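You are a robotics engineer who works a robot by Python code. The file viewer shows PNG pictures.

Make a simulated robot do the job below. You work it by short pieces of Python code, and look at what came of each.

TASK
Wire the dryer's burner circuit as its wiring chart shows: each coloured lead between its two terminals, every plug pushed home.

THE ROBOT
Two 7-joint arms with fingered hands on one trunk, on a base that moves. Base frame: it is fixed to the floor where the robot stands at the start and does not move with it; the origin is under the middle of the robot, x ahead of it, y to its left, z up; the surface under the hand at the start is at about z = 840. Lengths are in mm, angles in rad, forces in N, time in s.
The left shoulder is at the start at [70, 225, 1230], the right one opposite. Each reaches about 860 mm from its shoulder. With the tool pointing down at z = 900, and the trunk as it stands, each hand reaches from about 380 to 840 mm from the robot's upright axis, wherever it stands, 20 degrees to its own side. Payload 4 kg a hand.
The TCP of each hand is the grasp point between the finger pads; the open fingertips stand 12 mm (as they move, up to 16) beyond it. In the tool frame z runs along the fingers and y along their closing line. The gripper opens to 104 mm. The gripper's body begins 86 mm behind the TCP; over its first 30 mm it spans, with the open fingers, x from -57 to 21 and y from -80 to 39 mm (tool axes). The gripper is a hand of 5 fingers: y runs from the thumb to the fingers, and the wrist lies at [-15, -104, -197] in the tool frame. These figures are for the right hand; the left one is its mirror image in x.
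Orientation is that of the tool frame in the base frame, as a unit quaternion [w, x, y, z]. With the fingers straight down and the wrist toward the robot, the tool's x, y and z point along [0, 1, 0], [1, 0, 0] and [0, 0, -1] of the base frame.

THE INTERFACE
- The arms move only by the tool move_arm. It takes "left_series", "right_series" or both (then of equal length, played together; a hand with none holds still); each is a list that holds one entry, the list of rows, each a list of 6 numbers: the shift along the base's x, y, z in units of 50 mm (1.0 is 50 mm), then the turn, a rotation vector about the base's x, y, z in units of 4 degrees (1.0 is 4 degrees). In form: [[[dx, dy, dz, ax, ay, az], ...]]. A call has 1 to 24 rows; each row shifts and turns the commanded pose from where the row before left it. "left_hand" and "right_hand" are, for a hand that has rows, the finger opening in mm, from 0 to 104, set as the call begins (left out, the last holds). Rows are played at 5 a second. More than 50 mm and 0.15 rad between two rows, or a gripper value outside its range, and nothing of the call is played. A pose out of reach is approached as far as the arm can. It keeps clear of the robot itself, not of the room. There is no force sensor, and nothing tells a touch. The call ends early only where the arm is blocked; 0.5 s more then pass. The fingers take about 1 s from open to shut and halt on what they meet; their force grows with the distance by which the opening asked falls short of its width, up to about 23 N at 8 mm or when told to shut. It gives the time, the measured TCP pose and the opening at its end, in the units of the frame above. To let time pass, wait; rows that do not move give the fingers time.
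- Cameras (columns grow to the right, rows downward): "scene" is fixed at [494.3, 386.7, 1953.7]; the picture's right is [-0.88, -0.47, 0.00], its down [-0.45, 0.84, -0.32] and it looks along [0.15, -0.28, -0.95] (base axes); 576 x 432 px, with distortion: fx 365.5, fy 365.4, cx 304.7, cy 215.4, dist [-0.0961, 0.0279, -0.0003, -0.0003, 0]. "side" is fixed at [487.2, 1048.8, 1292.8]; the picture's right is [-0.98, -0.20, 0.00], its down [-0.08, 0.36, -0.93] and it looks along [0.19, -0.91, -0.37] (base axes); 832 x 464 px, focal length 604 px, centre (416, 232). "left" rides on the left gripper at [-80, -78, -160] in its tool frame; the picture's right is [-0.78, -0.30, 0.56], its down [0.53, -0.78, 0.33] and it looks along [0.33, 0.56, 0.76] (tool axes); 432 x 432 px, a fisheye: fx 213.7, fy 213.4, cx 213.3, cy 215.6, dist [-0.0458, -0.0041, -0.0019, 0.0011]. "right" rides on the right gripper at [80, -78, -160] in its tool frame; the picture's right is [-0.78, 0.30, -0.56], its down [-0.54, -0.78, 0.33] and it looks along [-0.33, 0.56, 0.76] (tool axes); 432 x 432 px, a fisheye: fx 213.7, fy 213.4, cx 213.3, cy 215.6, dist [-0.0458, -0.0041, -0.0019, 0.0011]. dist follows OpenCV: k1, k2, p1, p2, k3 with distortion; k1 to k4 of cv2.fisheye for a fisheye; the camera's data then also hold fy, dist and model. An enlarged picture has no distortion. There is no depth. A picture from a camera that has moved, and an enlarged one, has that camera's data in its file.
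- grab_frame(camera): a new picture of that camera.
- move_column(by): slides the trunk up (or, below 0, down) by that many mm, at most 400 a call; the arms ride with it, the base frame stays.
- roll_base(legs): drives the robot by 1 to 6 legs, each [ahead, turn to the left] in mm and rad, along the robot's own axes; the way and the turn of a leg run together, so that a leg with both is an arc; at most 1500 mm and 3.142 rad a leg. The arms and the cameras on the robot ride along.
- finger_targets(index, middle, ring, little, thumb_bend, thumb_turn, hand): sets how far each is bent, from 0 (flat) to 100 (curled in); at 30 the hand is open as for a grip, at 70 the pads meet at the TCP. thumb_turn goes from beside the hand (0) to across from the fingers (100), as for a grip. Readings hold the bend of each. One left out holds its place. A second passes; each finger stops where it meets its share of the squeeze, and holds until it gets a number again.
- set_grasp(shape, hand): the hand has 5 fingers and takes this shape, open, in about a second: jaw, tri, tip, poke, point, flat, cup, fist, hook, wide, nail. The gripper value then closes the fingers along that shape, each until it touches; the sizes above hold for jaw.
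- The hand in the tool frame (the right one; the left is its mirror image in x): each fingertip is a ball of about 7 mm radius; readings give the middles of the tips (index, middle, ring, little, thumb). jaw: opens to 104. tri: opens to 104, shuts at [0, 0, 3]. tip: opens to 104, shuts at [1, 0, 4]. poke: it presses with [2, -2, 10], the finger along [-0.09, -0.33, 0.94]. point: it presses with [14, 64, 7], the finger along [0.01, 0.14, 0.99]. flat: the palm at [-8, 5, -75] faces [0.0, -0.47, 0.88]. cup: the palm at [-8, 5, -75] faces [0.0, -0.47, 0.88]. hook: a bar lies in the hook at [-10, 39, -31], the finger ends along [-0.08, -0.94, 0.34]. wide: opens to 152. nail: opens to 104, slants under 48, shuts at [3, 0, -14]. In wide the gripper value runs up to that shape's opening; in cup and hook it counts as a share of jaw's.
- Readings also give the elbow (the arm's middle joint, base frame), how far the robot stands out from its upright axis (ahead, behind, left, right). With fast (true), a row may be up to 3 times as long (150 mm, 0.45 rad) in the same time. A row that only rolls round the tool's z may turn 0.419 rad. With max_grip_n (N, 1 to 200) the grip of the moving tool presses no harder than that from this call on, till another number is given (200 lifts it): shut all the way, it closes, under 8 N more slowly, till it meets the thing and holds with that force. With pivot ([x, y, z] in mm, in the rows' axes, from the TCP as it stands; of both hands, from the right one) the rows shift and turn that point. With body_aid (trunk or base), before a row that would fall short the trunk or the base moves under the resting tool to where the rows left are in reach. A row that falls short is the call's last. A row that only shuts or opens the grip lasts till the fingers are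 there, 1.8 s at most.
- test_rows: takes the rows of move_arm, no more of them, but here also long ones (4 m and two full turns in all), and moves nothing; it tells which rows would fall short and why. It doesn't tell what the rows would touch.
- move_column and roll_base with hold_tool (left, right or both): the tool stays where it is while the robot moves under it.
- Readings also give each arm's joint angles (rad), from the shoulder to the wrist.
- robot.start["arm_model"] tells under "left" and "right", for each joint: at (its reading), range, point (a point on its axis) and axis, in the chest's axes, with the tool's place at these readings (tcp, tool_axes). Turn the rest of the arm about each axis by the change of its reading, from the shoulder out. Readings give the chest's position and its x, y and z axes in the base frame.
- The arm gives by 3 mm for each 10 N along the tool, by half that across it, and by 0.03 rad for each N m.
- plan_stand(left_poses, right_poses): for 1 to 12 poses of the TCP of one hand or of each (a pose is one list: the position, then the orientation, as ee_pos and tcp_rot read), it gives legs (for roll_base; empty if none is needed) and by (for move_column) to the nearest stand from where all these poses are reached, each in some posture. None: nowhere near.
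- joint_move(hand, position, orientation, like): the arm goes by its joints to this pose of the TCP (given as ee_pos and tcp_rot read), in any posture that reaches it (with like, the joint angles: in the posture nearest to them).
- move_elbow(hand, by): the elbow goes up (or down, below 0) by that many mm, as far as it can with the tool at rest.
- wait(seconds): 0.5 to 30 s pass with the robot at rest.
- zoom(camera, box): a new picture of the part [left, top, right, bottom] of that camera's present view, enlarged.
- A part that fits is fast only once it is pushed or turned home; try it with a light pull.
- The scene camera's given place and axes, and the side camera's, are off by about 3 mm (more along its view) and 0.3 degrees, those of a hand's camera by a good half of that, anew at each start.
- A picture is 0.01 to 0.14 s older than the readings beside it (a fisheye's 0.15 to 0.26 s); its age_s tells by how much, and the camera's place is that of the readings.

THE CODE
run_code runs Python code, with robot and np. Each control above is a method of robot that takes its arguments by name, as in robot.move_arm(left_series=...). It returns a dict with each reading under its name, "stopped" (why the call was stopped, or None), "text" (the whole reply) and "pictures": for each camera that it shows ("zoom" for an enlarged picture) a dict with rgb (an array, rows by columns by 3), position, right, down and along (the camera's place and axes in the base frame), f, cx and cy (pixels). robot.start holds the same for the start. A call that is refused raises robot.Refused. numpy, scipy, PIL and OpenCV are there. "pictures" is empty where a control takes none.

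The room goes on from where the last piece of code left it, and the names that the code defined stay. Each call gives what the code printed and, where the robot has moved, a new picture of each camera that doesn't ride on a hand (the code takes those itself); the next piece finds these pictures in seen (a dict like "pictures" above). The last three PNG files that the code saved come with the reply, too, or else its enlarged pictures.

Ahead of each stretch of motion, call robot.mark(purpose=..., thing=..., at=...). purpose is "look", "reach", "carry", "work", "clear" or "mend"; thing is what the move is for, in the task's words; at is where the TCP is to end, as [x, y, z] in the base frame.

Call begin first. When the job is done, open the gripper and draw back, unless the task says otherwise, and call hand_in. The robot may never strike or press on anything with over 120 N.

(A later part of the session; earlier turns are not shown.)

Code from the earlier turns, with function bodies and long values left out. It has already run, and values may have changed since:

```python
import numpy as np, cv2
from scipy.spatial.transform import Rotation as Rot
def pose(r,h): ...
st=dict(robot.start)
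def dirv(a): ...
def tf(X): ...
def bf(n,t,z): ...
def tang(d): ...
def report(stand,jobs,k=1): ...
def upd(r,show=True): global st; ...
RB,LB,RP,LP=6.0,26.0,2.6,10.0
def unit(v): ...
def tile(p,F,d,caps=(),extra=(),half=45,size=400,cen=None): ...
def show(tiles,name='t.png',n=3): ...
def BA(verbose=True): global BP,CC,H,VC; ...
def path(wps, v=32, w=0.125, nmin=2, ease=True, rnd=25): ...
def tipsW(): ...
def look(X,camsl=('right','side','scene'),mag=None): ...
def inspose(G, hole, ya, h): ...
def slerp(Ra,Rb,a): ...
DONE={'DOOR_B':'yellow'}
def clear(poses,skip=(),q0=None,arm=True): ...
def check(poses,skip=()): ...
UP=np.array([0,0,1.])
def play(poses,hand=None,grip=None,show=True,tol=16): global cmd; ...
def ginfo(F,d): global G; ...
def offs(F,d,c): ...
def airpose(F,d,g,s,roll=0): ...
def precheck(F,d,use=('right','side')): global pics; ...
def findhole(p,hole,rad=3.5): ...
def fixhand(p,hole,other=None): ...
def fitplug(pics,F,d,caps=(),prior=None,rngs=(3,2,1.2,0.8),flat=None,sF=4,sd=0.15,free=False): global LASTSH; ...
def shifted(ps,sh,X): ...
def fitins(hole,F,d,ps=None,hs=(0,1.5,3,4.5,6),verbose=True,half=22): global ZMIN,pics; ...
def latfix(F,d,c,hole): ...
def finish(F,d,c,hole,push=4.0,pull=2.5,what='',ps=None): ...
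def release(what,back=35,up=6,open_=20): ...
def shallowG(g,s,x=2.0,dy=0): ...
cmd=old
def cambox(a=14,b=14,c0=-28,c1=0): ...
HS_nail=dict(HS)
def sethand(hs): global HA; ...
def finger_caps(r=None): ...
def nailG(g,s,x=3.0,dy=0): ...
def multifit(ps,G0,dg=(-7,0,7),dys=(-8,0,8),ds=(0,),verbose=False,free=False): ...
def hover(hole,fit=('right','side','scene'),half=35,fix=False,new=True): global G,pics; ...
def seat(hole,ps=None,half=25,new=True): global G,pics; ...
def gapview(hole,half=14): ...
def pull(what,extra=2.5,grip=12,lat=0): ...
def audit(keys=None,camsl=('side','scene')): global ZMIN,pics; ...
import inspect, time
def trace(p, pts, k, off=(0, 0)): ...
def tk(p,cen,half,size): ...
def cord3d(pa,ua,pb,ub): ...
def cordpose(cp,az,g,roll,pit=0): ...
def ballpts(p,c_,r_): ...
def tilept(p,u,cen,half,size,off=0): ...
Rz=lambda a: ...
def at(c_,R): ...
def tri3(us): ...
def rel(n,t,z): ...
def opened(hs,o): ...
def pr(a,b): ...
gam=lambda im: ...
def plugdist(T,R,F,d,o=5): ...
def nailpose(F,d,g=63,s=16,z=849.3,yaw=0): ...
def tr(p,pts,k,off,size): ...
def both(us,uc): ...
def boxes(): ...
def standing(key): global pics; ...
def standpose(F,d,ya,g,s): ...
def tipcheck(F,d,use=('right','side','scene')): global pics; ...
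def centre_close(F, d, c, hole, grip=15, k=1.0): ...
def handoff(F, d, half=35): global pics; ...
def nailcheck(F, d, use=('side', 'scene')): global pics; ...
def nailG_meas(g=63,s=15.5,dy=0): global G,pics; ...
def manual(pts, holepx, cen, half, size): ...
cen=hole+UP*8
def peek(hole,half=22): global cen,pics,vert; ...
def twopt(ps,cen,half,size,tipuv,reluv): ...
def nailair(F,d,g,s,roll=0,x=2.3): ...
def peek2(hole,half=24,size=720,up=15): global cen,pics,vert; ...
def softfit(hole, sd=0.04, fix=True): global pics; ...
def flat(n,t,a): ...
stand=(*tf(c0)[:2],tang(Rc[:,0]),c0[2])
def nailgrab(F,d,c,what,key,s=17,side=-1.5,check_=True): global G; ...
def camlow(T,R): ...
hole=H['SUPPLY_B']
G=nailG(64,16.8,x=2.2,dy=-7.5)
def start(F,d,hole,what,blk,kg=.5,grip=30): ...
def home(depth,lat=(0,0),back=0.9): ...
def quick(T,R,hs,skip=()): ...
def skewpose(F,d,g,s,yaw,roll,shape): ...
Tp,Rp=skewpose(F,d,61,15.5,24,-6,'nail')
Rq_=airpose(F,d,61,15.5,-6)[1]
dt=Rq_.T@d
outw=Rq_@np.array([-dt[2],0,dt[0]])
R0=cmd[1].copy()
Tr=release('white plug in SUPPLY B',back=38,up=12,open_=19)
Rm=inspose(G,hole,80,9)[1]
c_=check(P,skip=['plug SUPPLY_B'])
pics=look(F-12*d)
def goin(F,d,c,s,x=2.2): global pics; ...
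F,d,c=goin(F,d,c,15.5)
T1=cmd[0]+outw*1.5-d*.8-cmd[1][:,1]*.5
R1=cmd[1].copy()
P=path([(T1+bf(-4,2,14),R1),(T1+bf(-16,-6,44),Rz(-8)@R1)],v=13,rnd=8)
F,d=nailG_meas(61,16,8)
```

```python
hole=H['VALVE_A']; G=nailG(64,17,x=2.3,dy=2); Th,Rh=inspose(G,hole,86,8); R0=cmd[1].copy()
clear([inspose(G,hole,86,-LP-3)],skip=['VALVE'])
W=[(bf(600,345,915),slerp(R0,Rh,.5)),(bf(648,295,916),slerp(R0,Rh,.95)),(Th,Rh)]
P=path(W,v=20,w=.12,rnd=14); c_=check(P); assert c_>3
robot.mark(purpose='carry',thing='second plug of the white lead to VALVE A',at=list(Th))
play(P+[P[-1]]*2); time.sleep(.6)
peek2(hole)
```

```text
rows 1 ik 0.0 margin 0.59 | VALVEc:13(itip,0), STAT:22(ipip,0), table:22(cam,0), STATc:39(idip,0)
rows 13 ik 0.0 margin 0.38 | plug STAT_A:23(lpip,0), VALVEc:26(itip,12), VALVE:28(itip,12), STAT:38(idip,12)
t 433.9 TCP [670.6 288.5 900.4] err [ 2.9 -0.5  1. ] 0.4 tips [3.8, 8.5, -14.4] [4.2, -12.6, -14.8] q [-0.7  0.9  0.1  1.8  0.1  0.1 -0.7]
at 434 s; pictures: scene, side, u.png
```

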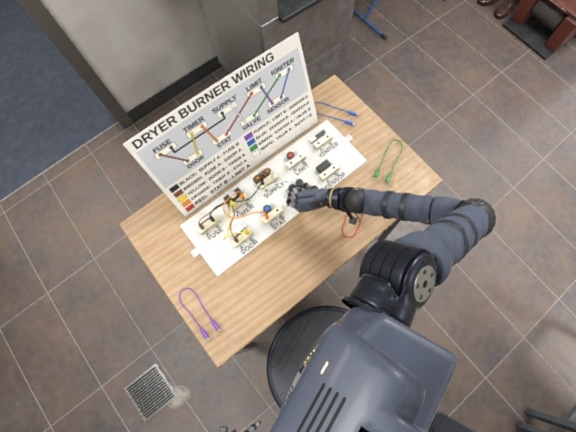

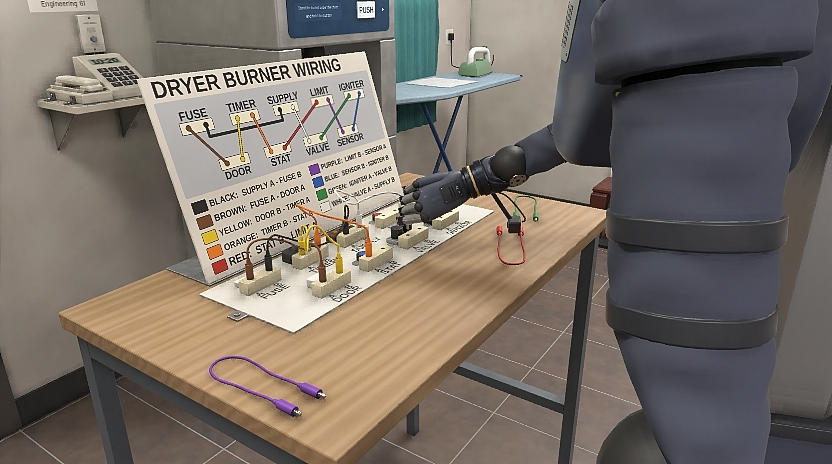

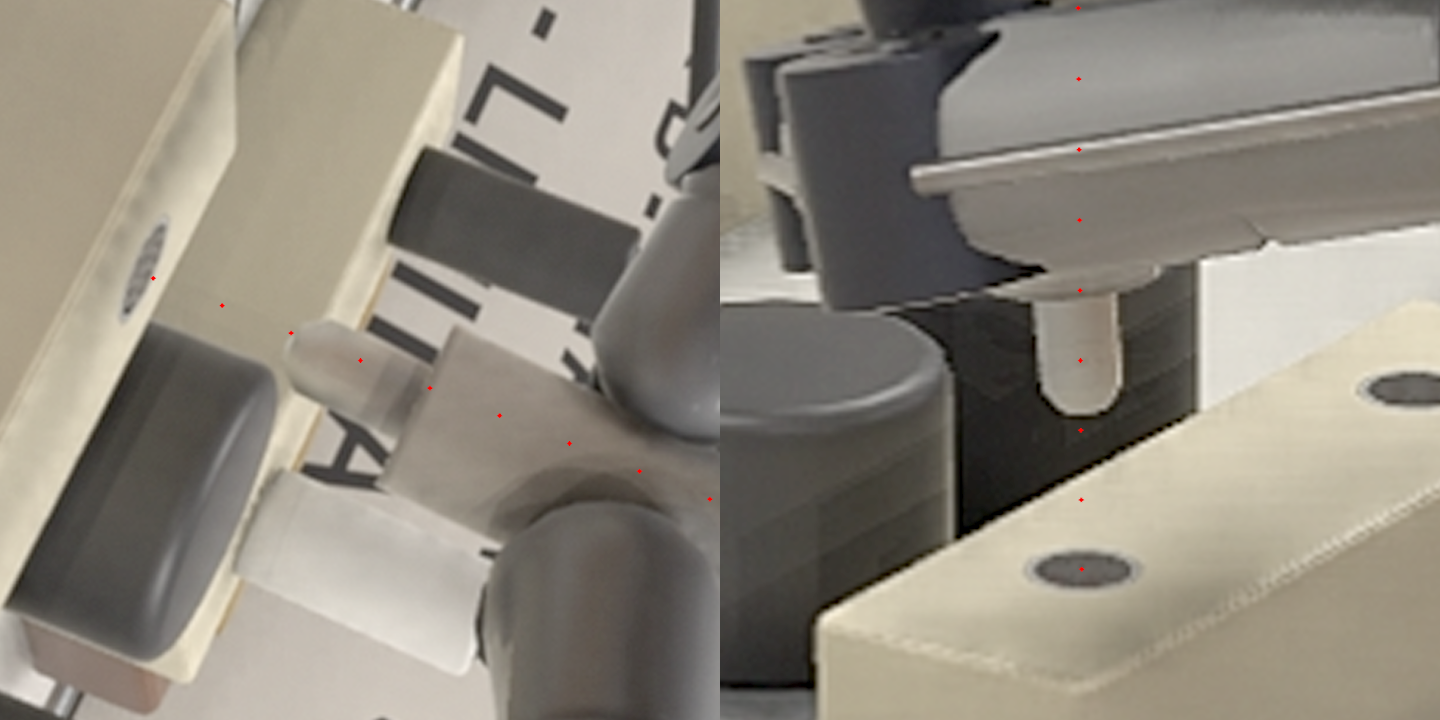

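```python
F,d,sh=manual([[(-10,(286,346)),(0,(420,405)),(9,(543,462))],[(-10,(1080,413)),(0,(1074,270))]],(144,271),cen,24,720); ginfo(F,d)
start(F,d,hole,'white plug into VALVE A','VALVE')
```

```text
tip-hole [ 0.7 -1.  10.7] tilt [ 3.1 -1.4] res [-0.1 -0.   0.1  0.1  0.1  0.  -0.   0.1  0.   0.1 -0.1  0.1]
gamma 66.9 dy 3.4 s 15.2 outward 2.9 tip dist 21.1
rows 11 ik 0.0 margin 0.44 | VALVEc:16(itip,9), table:21(cam,9), STAT:22(ipip,9), STATc:40(idip,9)
camera (np.float64(14.0), array([477., 231., 855.]), 491)
t 436.4 TCP [668.5 290.9 882.8] err [2.8 0.4 1.9] 0.1 tips [2.8, 9.1, -13.0] [2.3, -11.9, -15.9] q [-0.7  0.8  0.   1.8  0.1  0.2 -0.8]
at 437 s; pictures: scene, side, t.png
```

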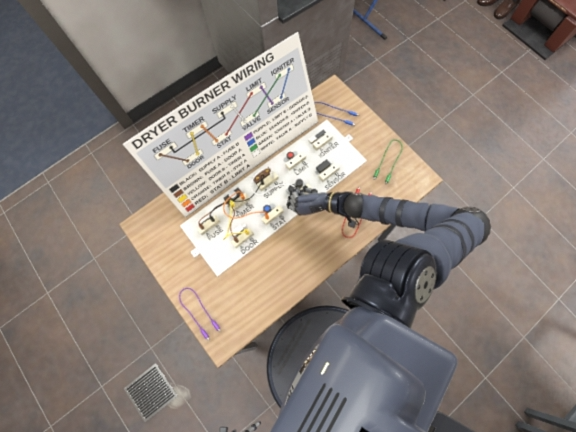

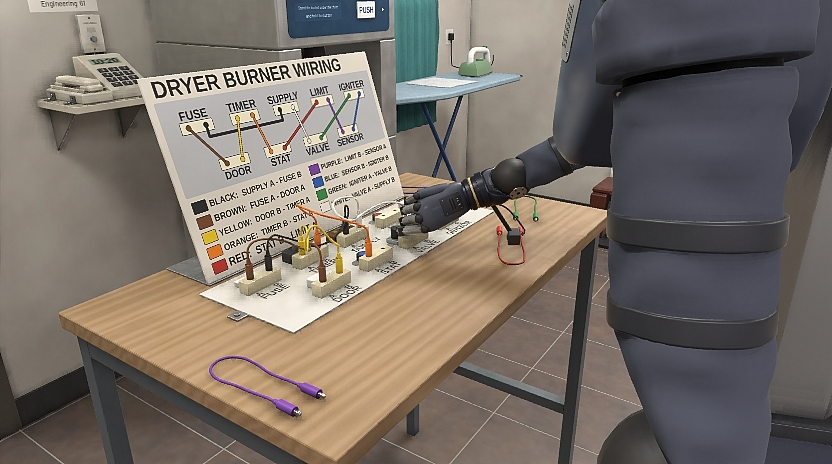

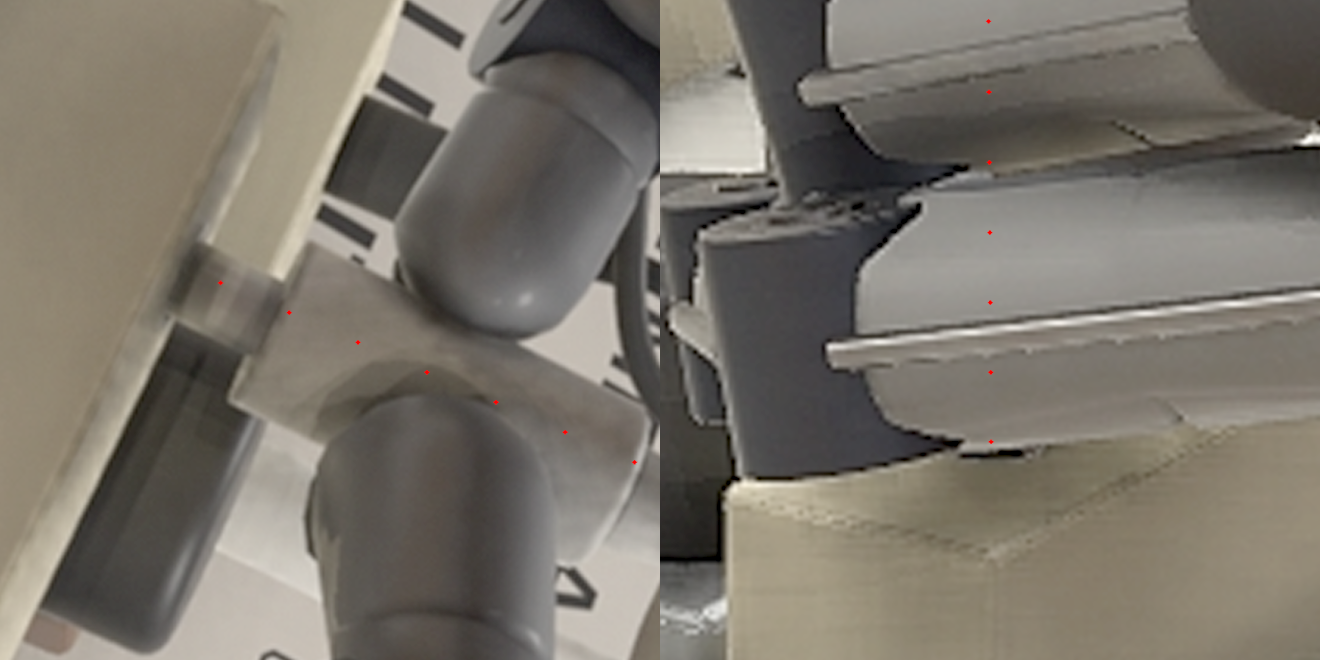

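```python
home(11,lat=(-.3,.9))
```

```text
t 438.3 TCP [667.  290.  878.5] err [ 2.5 -1.4  8.6] 0.3 tips [2.6, 8.8, -12.3] [0.8, -11.1, -16.1] q [-0.7  0.8  0.   1.7  0.1  0.2 -0.8]
at 438 s; pictures: scene, side, t.png
```

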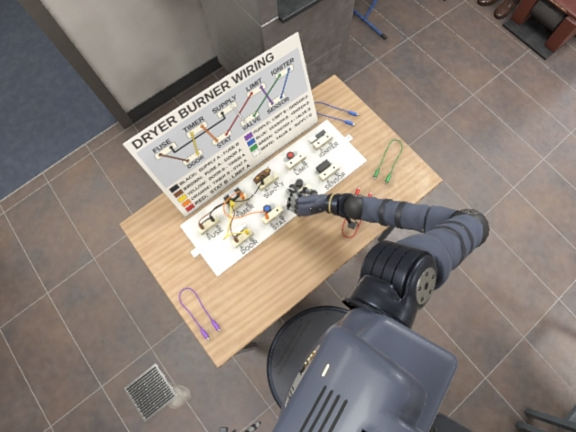

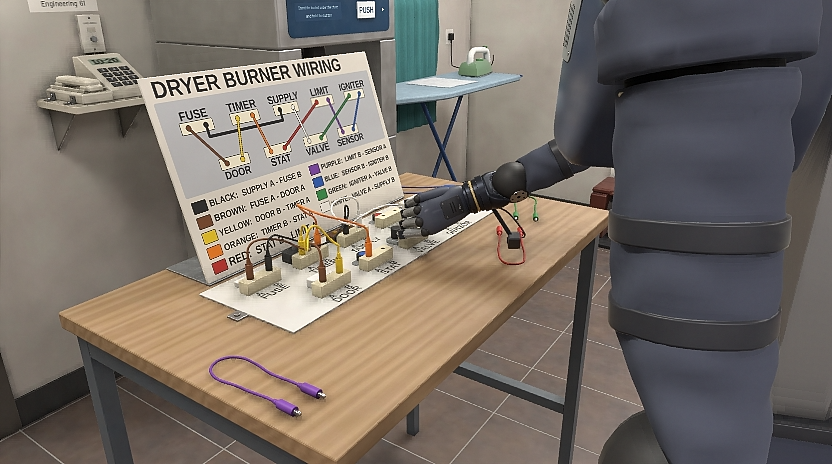

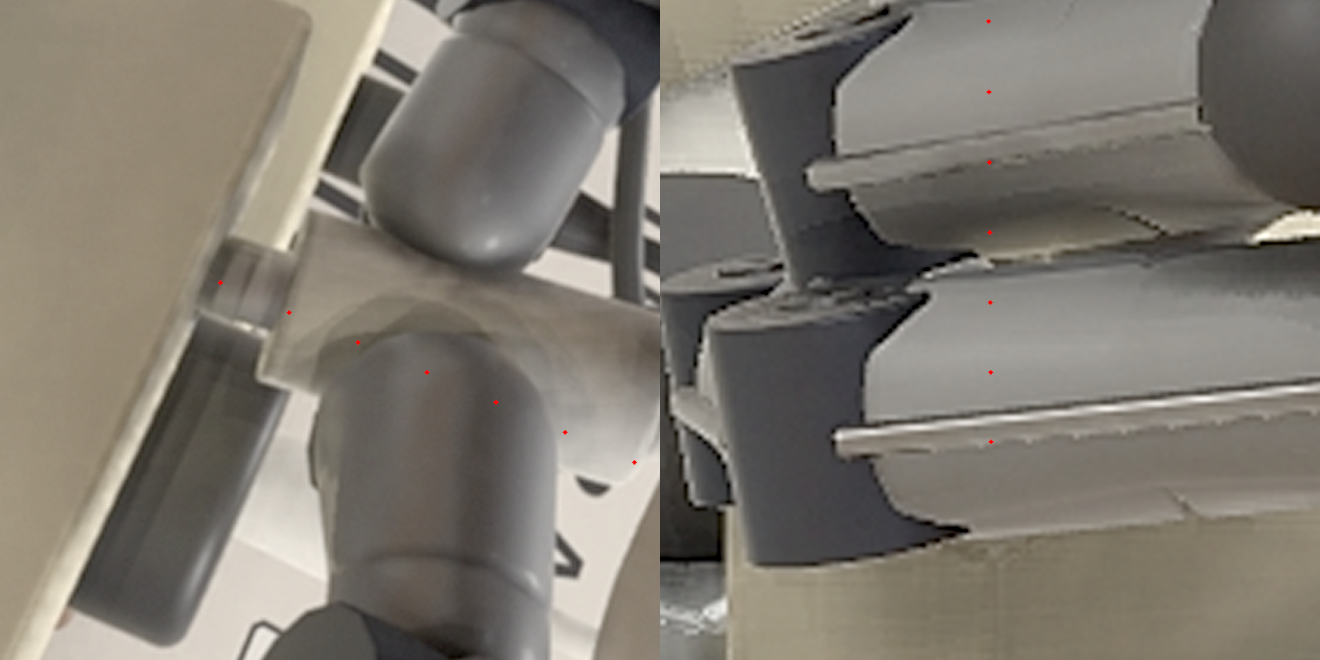

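```python
tw=tipsW(); print('loaded: tips mid - hole',tf((tw[0]+tw[1])/2-hole).round(1))
T1=cmd[0].copy(); Ra=cmd[1]; play([(T1+UP*z,Ra) for z in(3,5.5,6,6)]); time.sleep(.6)
tw=tipsW(); print('tips mid - hole',tf((tw[0]+tw[1])/2-hole).round(1))
pics=look(hole+UP*16); show([gam(tile(p,None,None,half=32,size=620,cen=hole+UP*18,extra=[hole+UP*z for z in range(0,60,5)])) for p in pics])
```

```text
loaded: tips mid - hole [-3.   1.8 15.4]
t 439.2 TCP [667.1 289.6 878.9] err [ 2.6 -1.8  3. ] 0.2 tips [2.6, 8.8, -12.3] [1.7, -10.6, -15.4] q [-0.7  0.8  0.   1.8  0.1  0.2 -0.8]
tips mid - hole [-2.8  1.6 15.3]
at 439 s; pictures: scene, side, t.png
```

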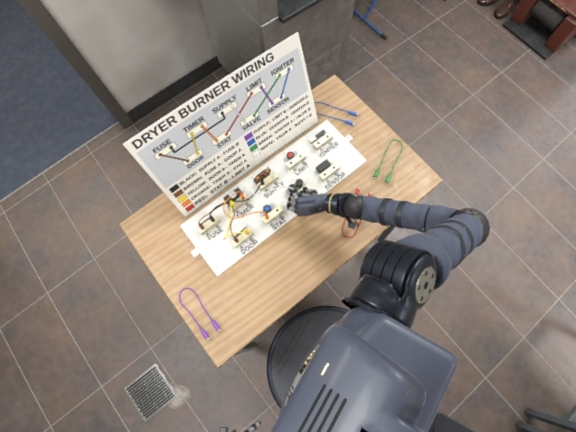

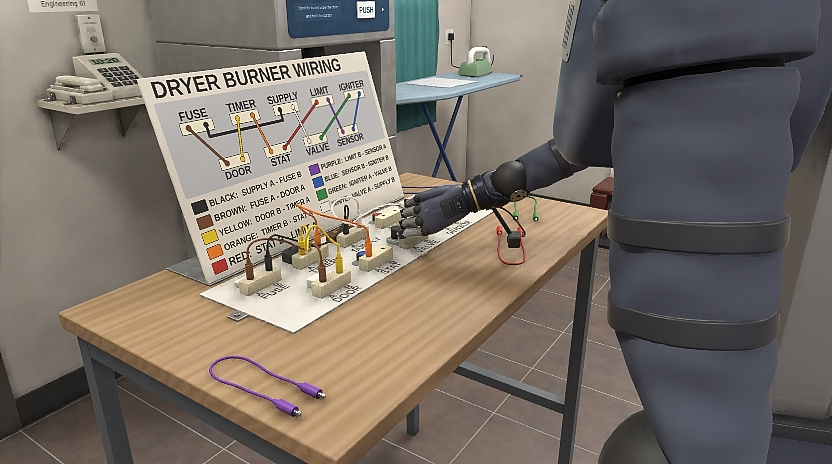

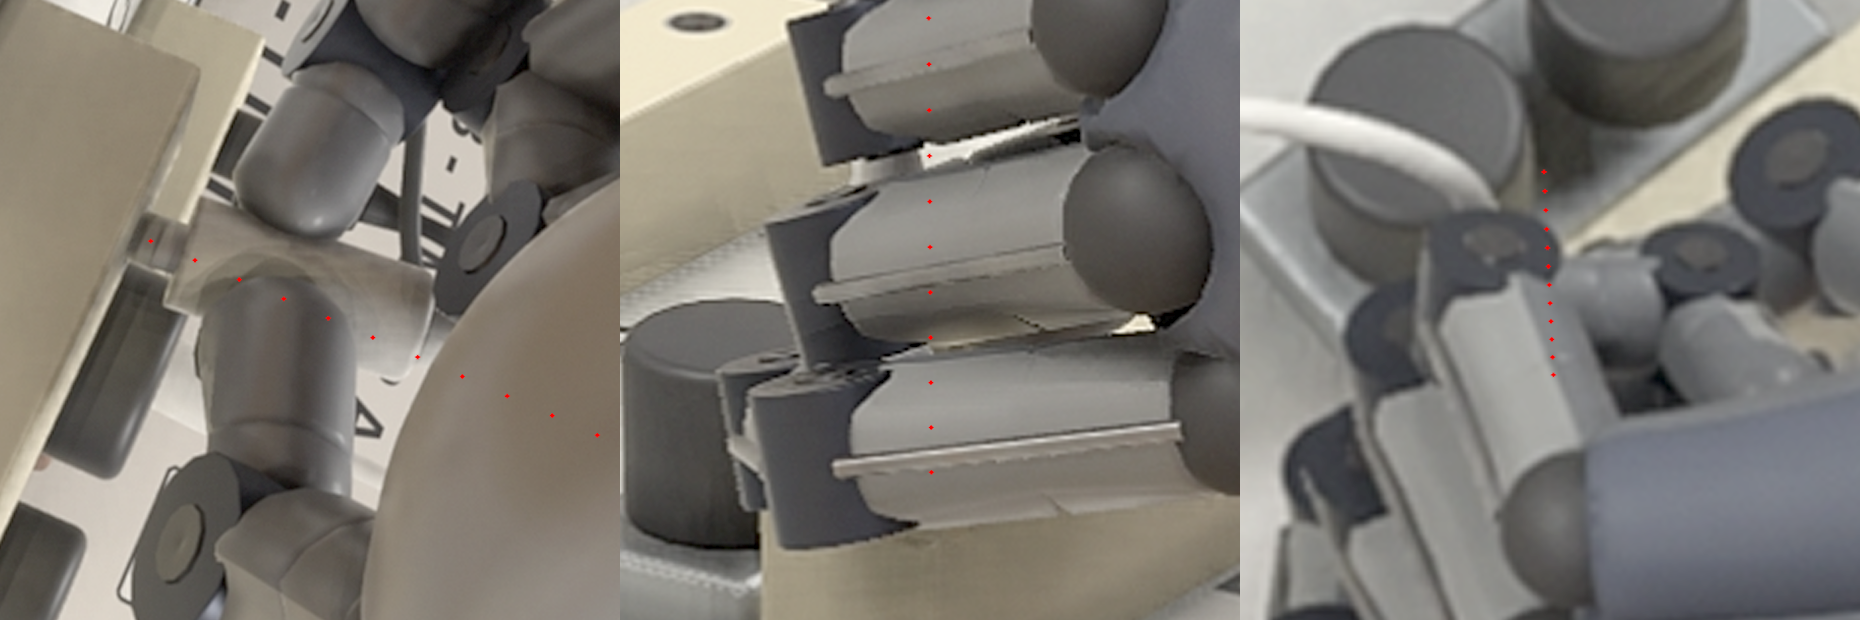

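```python
T1=cmd[0]+bf(.2,-2.9,0); Ra=cmd[1]
play([(T1+bf(0,1.2,.5),Ra),(T1+UP*.3,Ra)]+[(T1-UP*z,Ra) for z in(1.5,3,4.5,6,6,6)]); time.sleep(.6); peek(hole)
```

```text
t 440.9 TCP [667.  290.3 877.7] err [2.3 1.8 7.8] 0.3 tips [2.7, 8.7, -13.6] [1.7, -10.6, -15.4] q [-0.7  0.8  0.   1.7  0.1  0.2 -0.8]
at 441 s; pictures: scene, side, t.png
```

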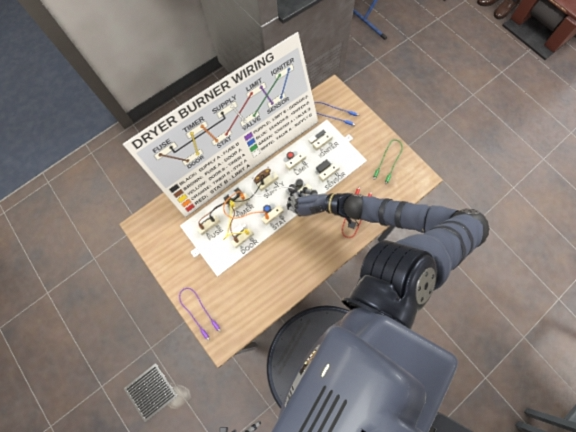

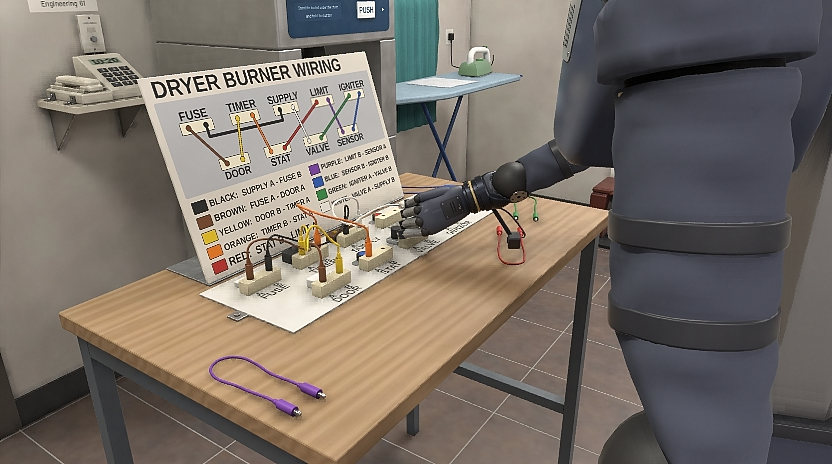

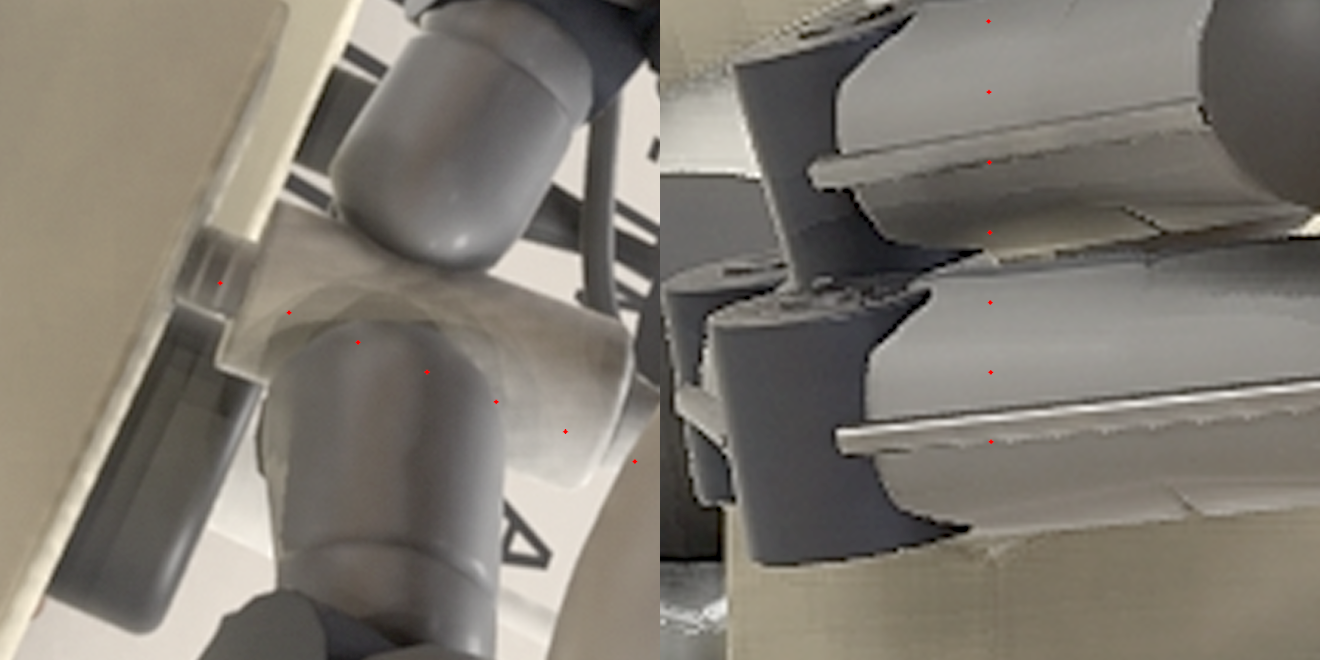

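```python
T,R=pose(st,'right'); T0=cmd[0].copy(); Ra=cmd[1].copy(); Tn=T0+bf(0,1.6,6.5)
robot.mark(purpose='mend',thing='grip the white plug higher at VALVE A',at=list(Tn+UP*8))
play([(T0+bf(0,.8,4),Ra),(Tn,Ra)],show=False); play([(Tn,Ra),(Tn+UP*2,Ra),(Tn+UP*6,Ra),(Tn+UP*8.5,Ra),(Tn+UP*8.5,Ra),(Tn+UP*8.5,Ra)],hand=19); time.sleep(.6)
r=upd(robot.wait(seconds=.5)); tw=tipsW(); print('tips mid - hole',tf((tw[0]+tw[1])/2-hole).round(1))
pics=look(hole+UP*16); show([gam(tile(p,None,None,half=26,size=660,cen=hole+UP*16,extra=[hole+UP*z for z in range(0,60,5)])) for p in pics[:2]])
```

```text
t 443.7 TCP [668.1 290.1 885.6] err [3.4 0.  0.7] 0.3 tips [2.8, 16.5, -14.0] [3.4, -17.3, -15.4] q [-0.7  0.8  0.   1.8  0.1  0.2 -0.8]
t 444.2 stop None TCP [668.  290.  885.4] gap 19.6 q [-0.68  0.81  0.04  1.78  0.09  0.16 -0.75] elb [ 249.   87. 1147.] chest z 1338.7
tips mid - hole [-3.   2.6 21.3]
at 444 s; pictures: scene, side, t.png
```

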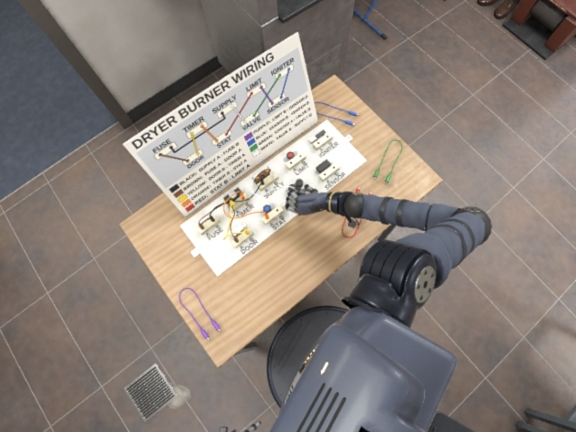

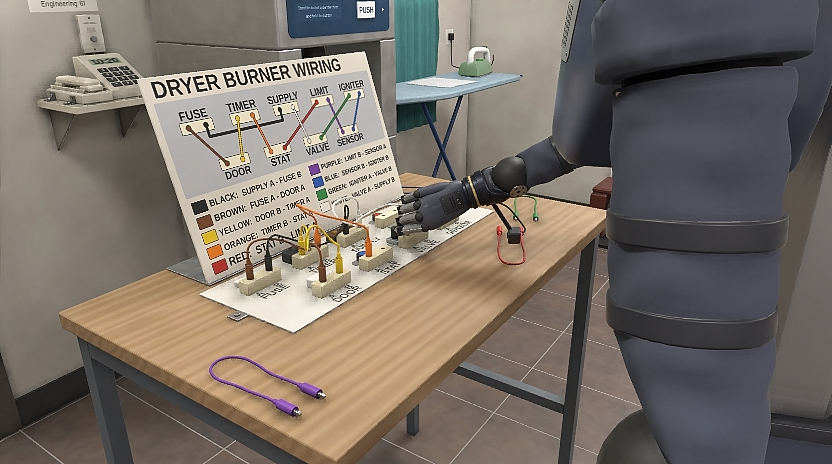

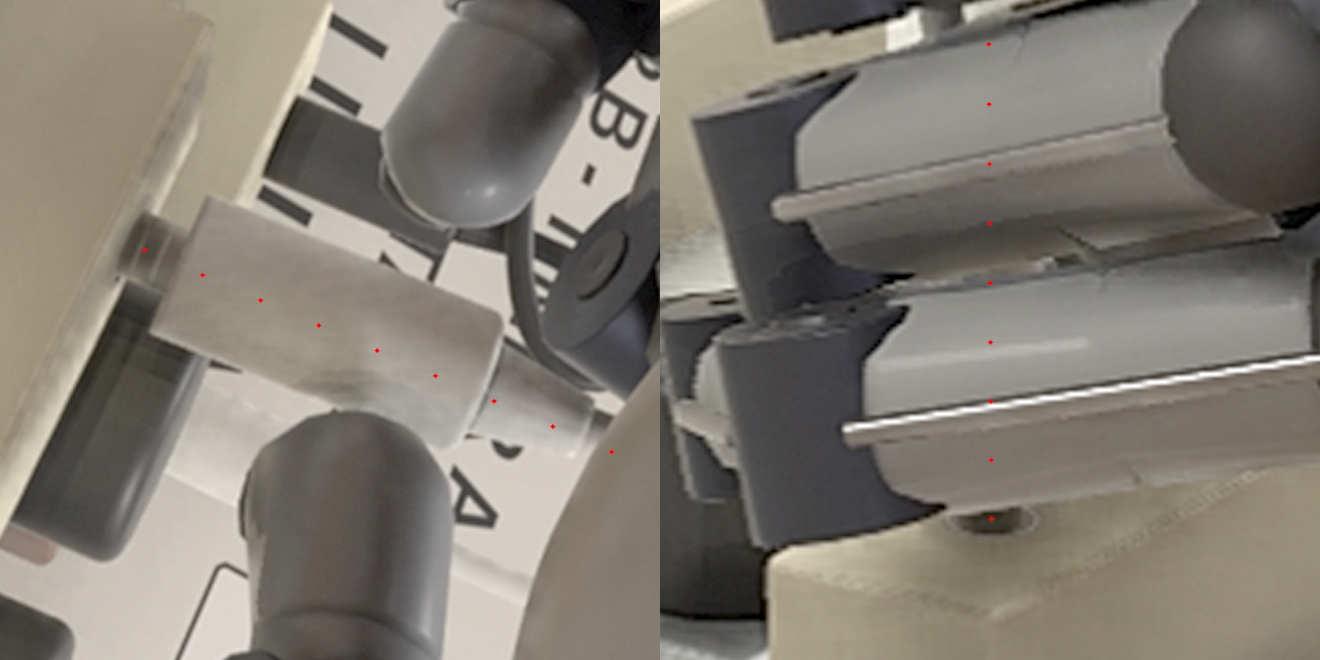

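```python
T1=cmd[0]+bf(.9,-1.9,.5); Ra=cmd[1]
play([(T1,Ra)],show=False); play([(T1,Ra)]*3,hand=0,grip=30)
robot.mark(purpose='work',thing='push the white plug into VALVE A',at=list(T1-UP*10))
T1=T1+bf(-.6,-.3,0); play([(T1-UP*z,Ra) for z in(1.5,3.5,5.5,7.5,9,9,9)]); time.sleep(.6); peek(hole)
```

```text
t 446.6 TCP [668.5 290.5 885.3] err [ 3.   2.3 -0.1] 0.3 tips [3.6, 10.0, -12.3] [2.6, -11.3, -14.6] q [-0.7  0.8  0.   1.8  0.1  0.2 -0.7]
t 448.2 TCP [667.4 289.1 881.1] err [2.4 1.2 4.7] 0.3 tips [2.7, 9.3, -13.2] [0.5, -10.8, -15.5] q [-0.7  0.8  0.   1.8  0.1  0.2 -0.8]
at 448 s; pictures: scene, side, t.png
```

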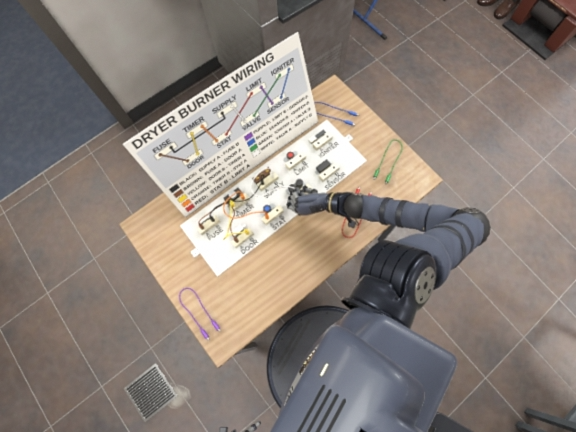

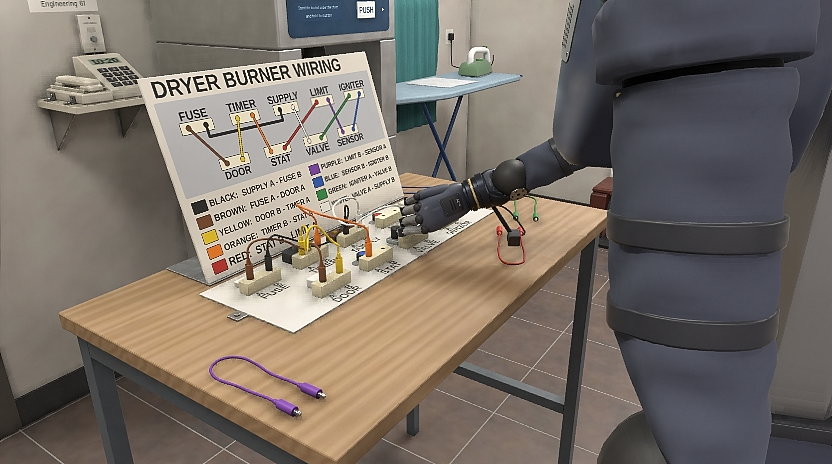

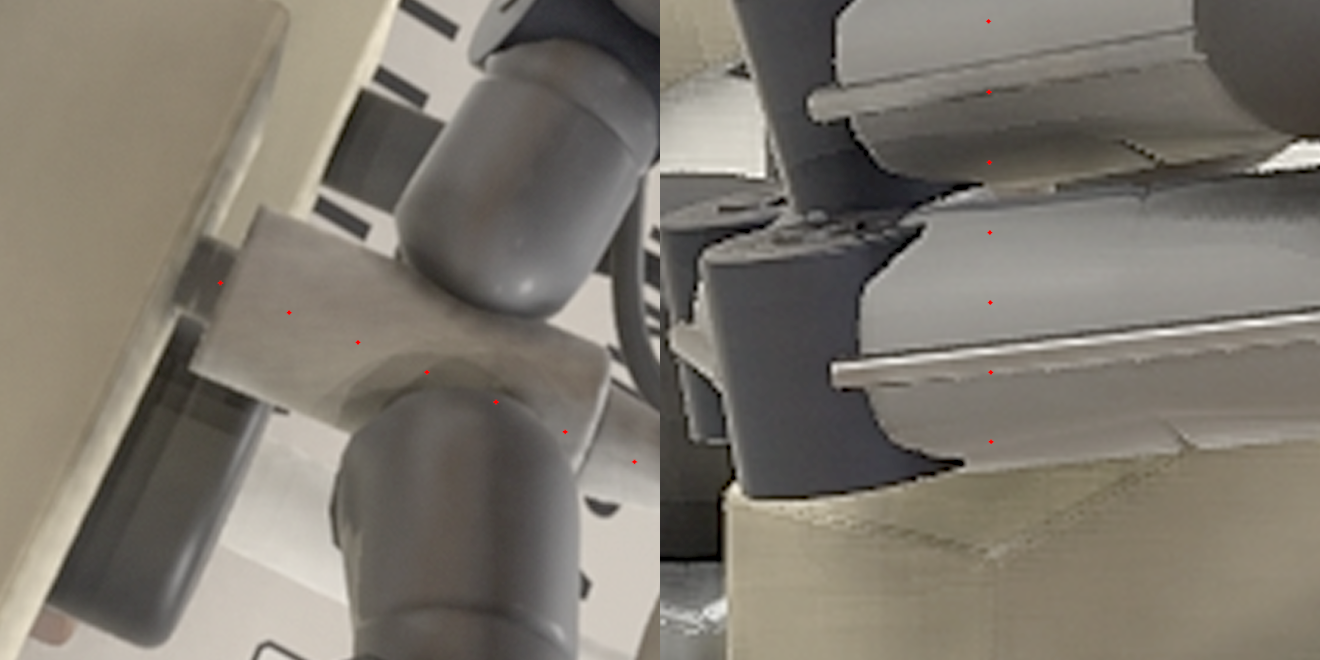

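```python
T1=cmd[0]+bf(-.2,-.3,0); Ra=cmd[1]; play([(T1-UP*z,Ra) for z in(1.5,3,4.6,4.6,4.6)]); time.sleep(.6); peek(hole)
```

```text
t 449.3 TCP [668.2 289.1 879.8] err [3.5 1.5 8. ] 0.3 tips [2.7, 9.3, -13.2] [0.5, -10.8, -15.5] q [-0.7  0.8  0.   1.7  0.1  0.2 -0.8]
at 449 s; pictures: scene, side, t.png
```

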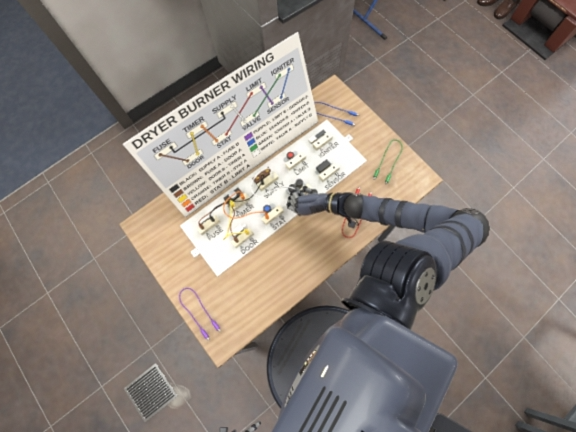

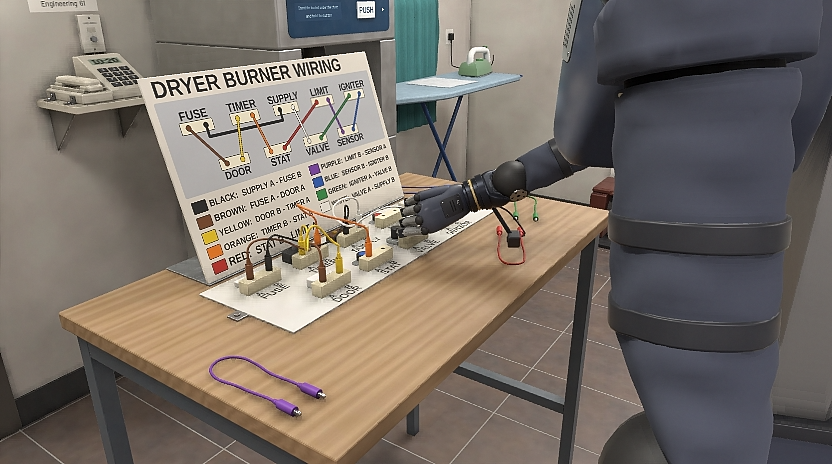

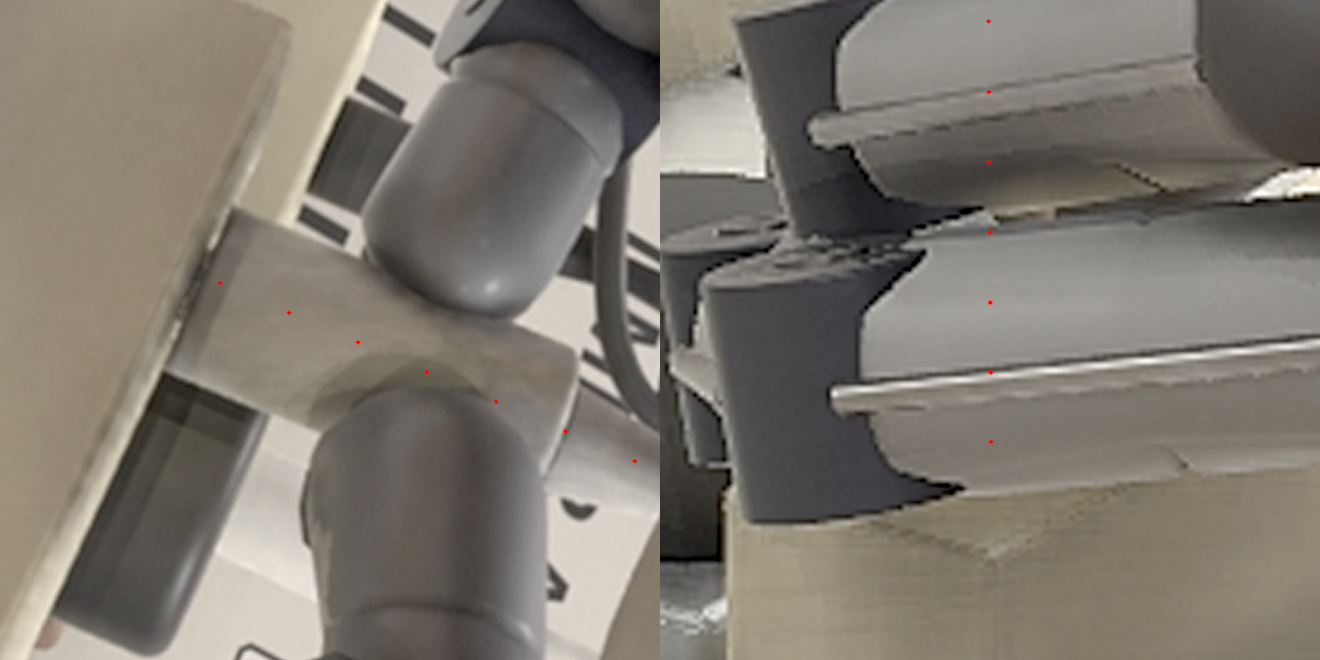

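```python
T1=cmd[0]+bf(-.9,-.2,0); Ra=cmd[1]; play([(T1-UP*z,Ra) for z in(.3,1.0,1.5,1.5)]); time.sleep(.6); peek(hole,half=14)
```

```text
t 450.3 TCP [666.9 289.5 879.1] err [3.1 2.  8.8] 0.5 tips [2.7, 9.3, -13.2] [0.8, -11.2, -15.7] q [-0.7  0.8  0.   1.7  0.1  0.2 -0.8]
at 450 s; pictures: scene, side, t.png
```

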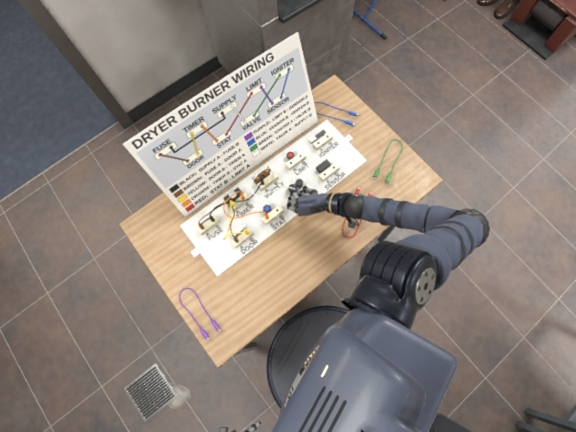

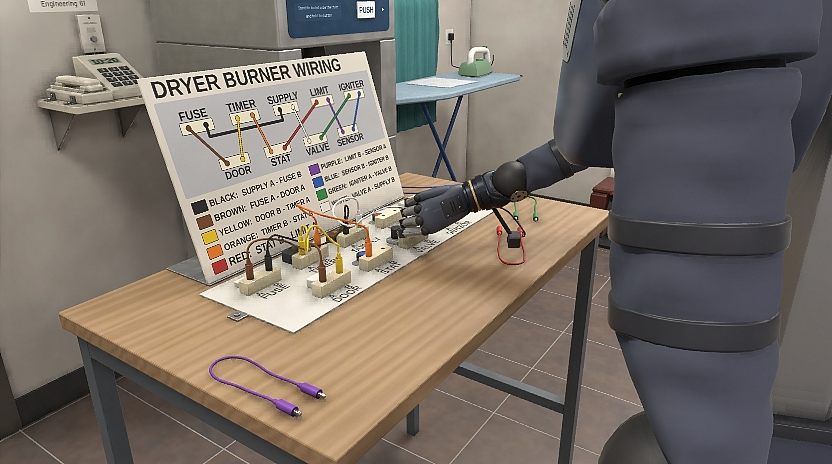

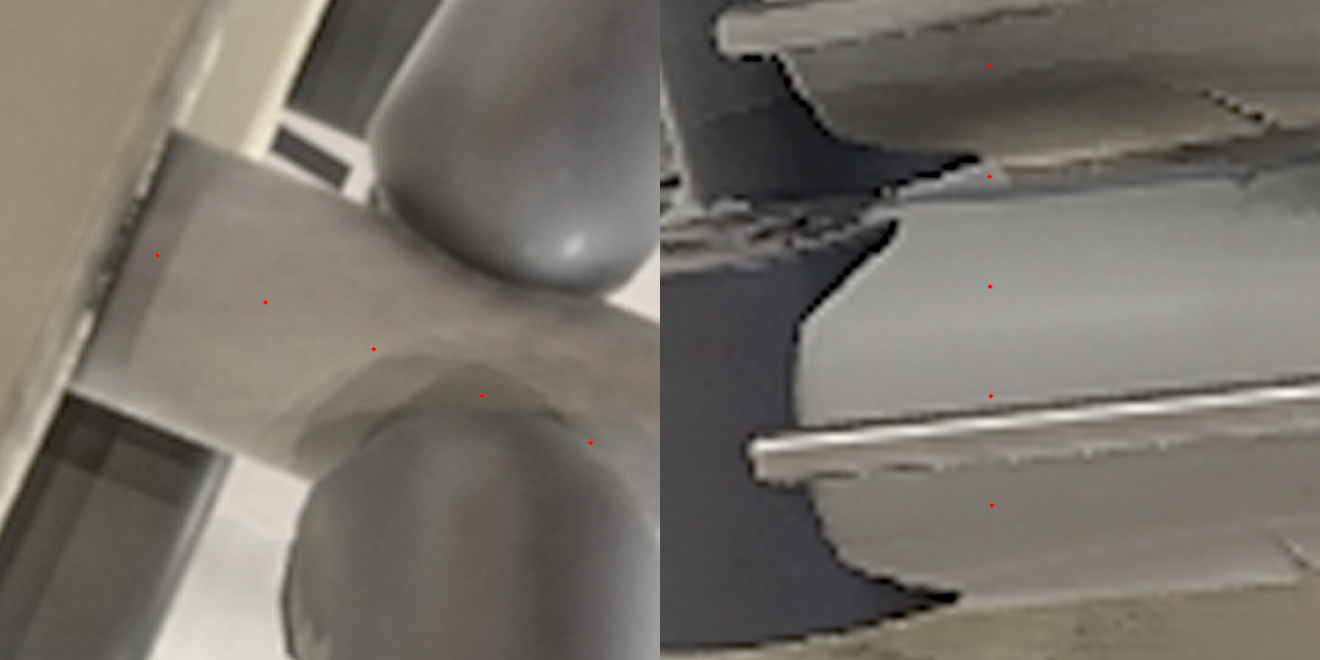

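```python
def rock(hole,deg,az,dz=0):
    # lean the plug's top toward azimuth az, about the socket's mouth
    dR=Rot.from_rotvec(np.cross(UP,dirv(az))*np.radians(deg)).as_matrix(); T,R=pose(st,'right'); return cmd[0]+(dR@(T-hole)+hole-T)-UP*dz,dR@cmd[1]
T1,R1=rock(hole,2,180); T1=T1+bf(-.6,-.3,0); print(camlow(T1+UP*8,R1))
play([((cmd[0]+T1)/2+UP*1.5,slerp(cmd[1],R1,.5)),(T1+UP*1,R1),(T1,R1),(T1,R1),(T1,R1)]); time.sleep(.6); peek(hole,half=14)
```

```text
(np.float64(10.2), array([475., 228., 851.]), 488)
t 451.4 TCP [667.3 289.5 879.2] err [4.5 2.4 8.5] 0.2 tips [2.7, 9.3, -13.2] [1.3, -11.4, -16.5] q [-0.7  0.8  0.   1.7  0.1  0.2 -0.8]
at 451 s; pictures: scene, side, t.png
```

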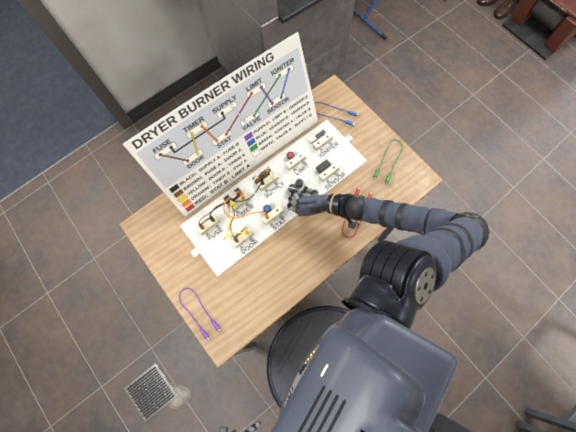

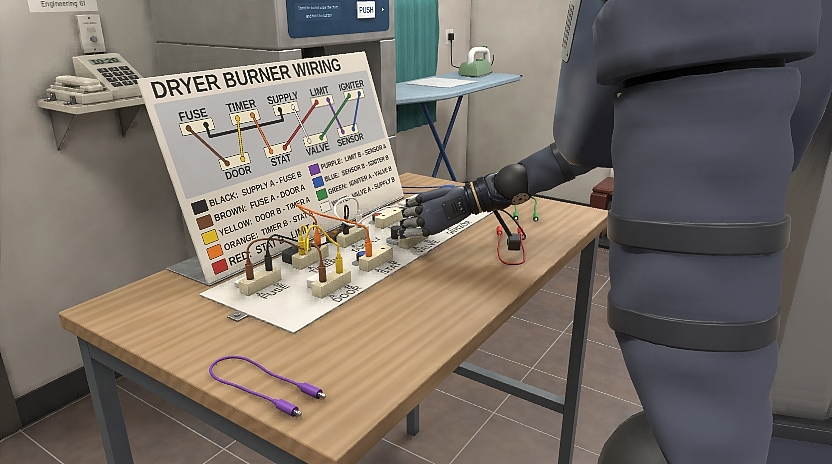

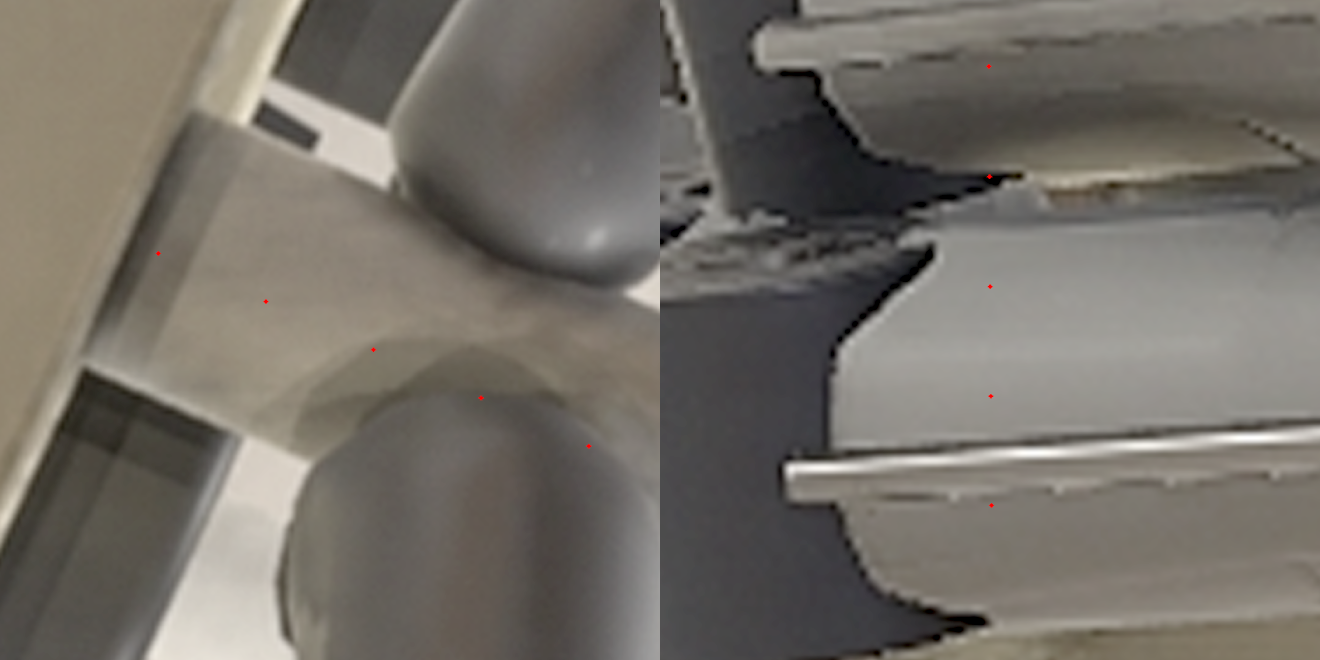

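```python
T,R=pose(st,'right'); pull('white plug in VALVE A',extra=0.3,grip=14,lat=(T-cmd[0])*[.35,.6,0]); peek(hole,half=14); DONE['VALVE_A']=1
Fr,dr=flat(551,113,-62); Tp,Rp=nailpose(Fr,dr,63,17,849.3,-8)
report(stand,[('red B',Tp,Rp)],k=4)
```

```text
t 452.5 TCP [666.5 288.5 881.3] err [2.2 0.5 1. ] 0.2 tips [2.7, 9.3, -13.2] [3.0, -10.9, -14.8] q [-0.7  0.8  0.   1.7  0.1  0.2 -0.8]
(np.float64(143.63388373165776), np.float64(547.1656124466894), np.float64(20.030036058065832), np.float64(1338.1))
   red B True 0.37 [ 0.39  1.2  -1.2   1.6  -2.09  1.63  0.67] [ 444.   97. 1215.] 0.0
   red B True 0.21 [ 0.24 -0.19  1.    1.6  -1.08 -1.61  2.31] [ 353.  434. 1023.] 0.0
   red B True 0.13 [ 0.96 -0.27  1.94  1.6  -1.78 -0.87  2.2 ] [ 507.  514. 1147.] 0.0
   red B True 0.1 [ 0.48 -0.3   1.33  1.6   1.81  1.35 -0.93] [ 404.  486. 1056.] 0.0
at 453 s; pictures: scene, side, t.png
```

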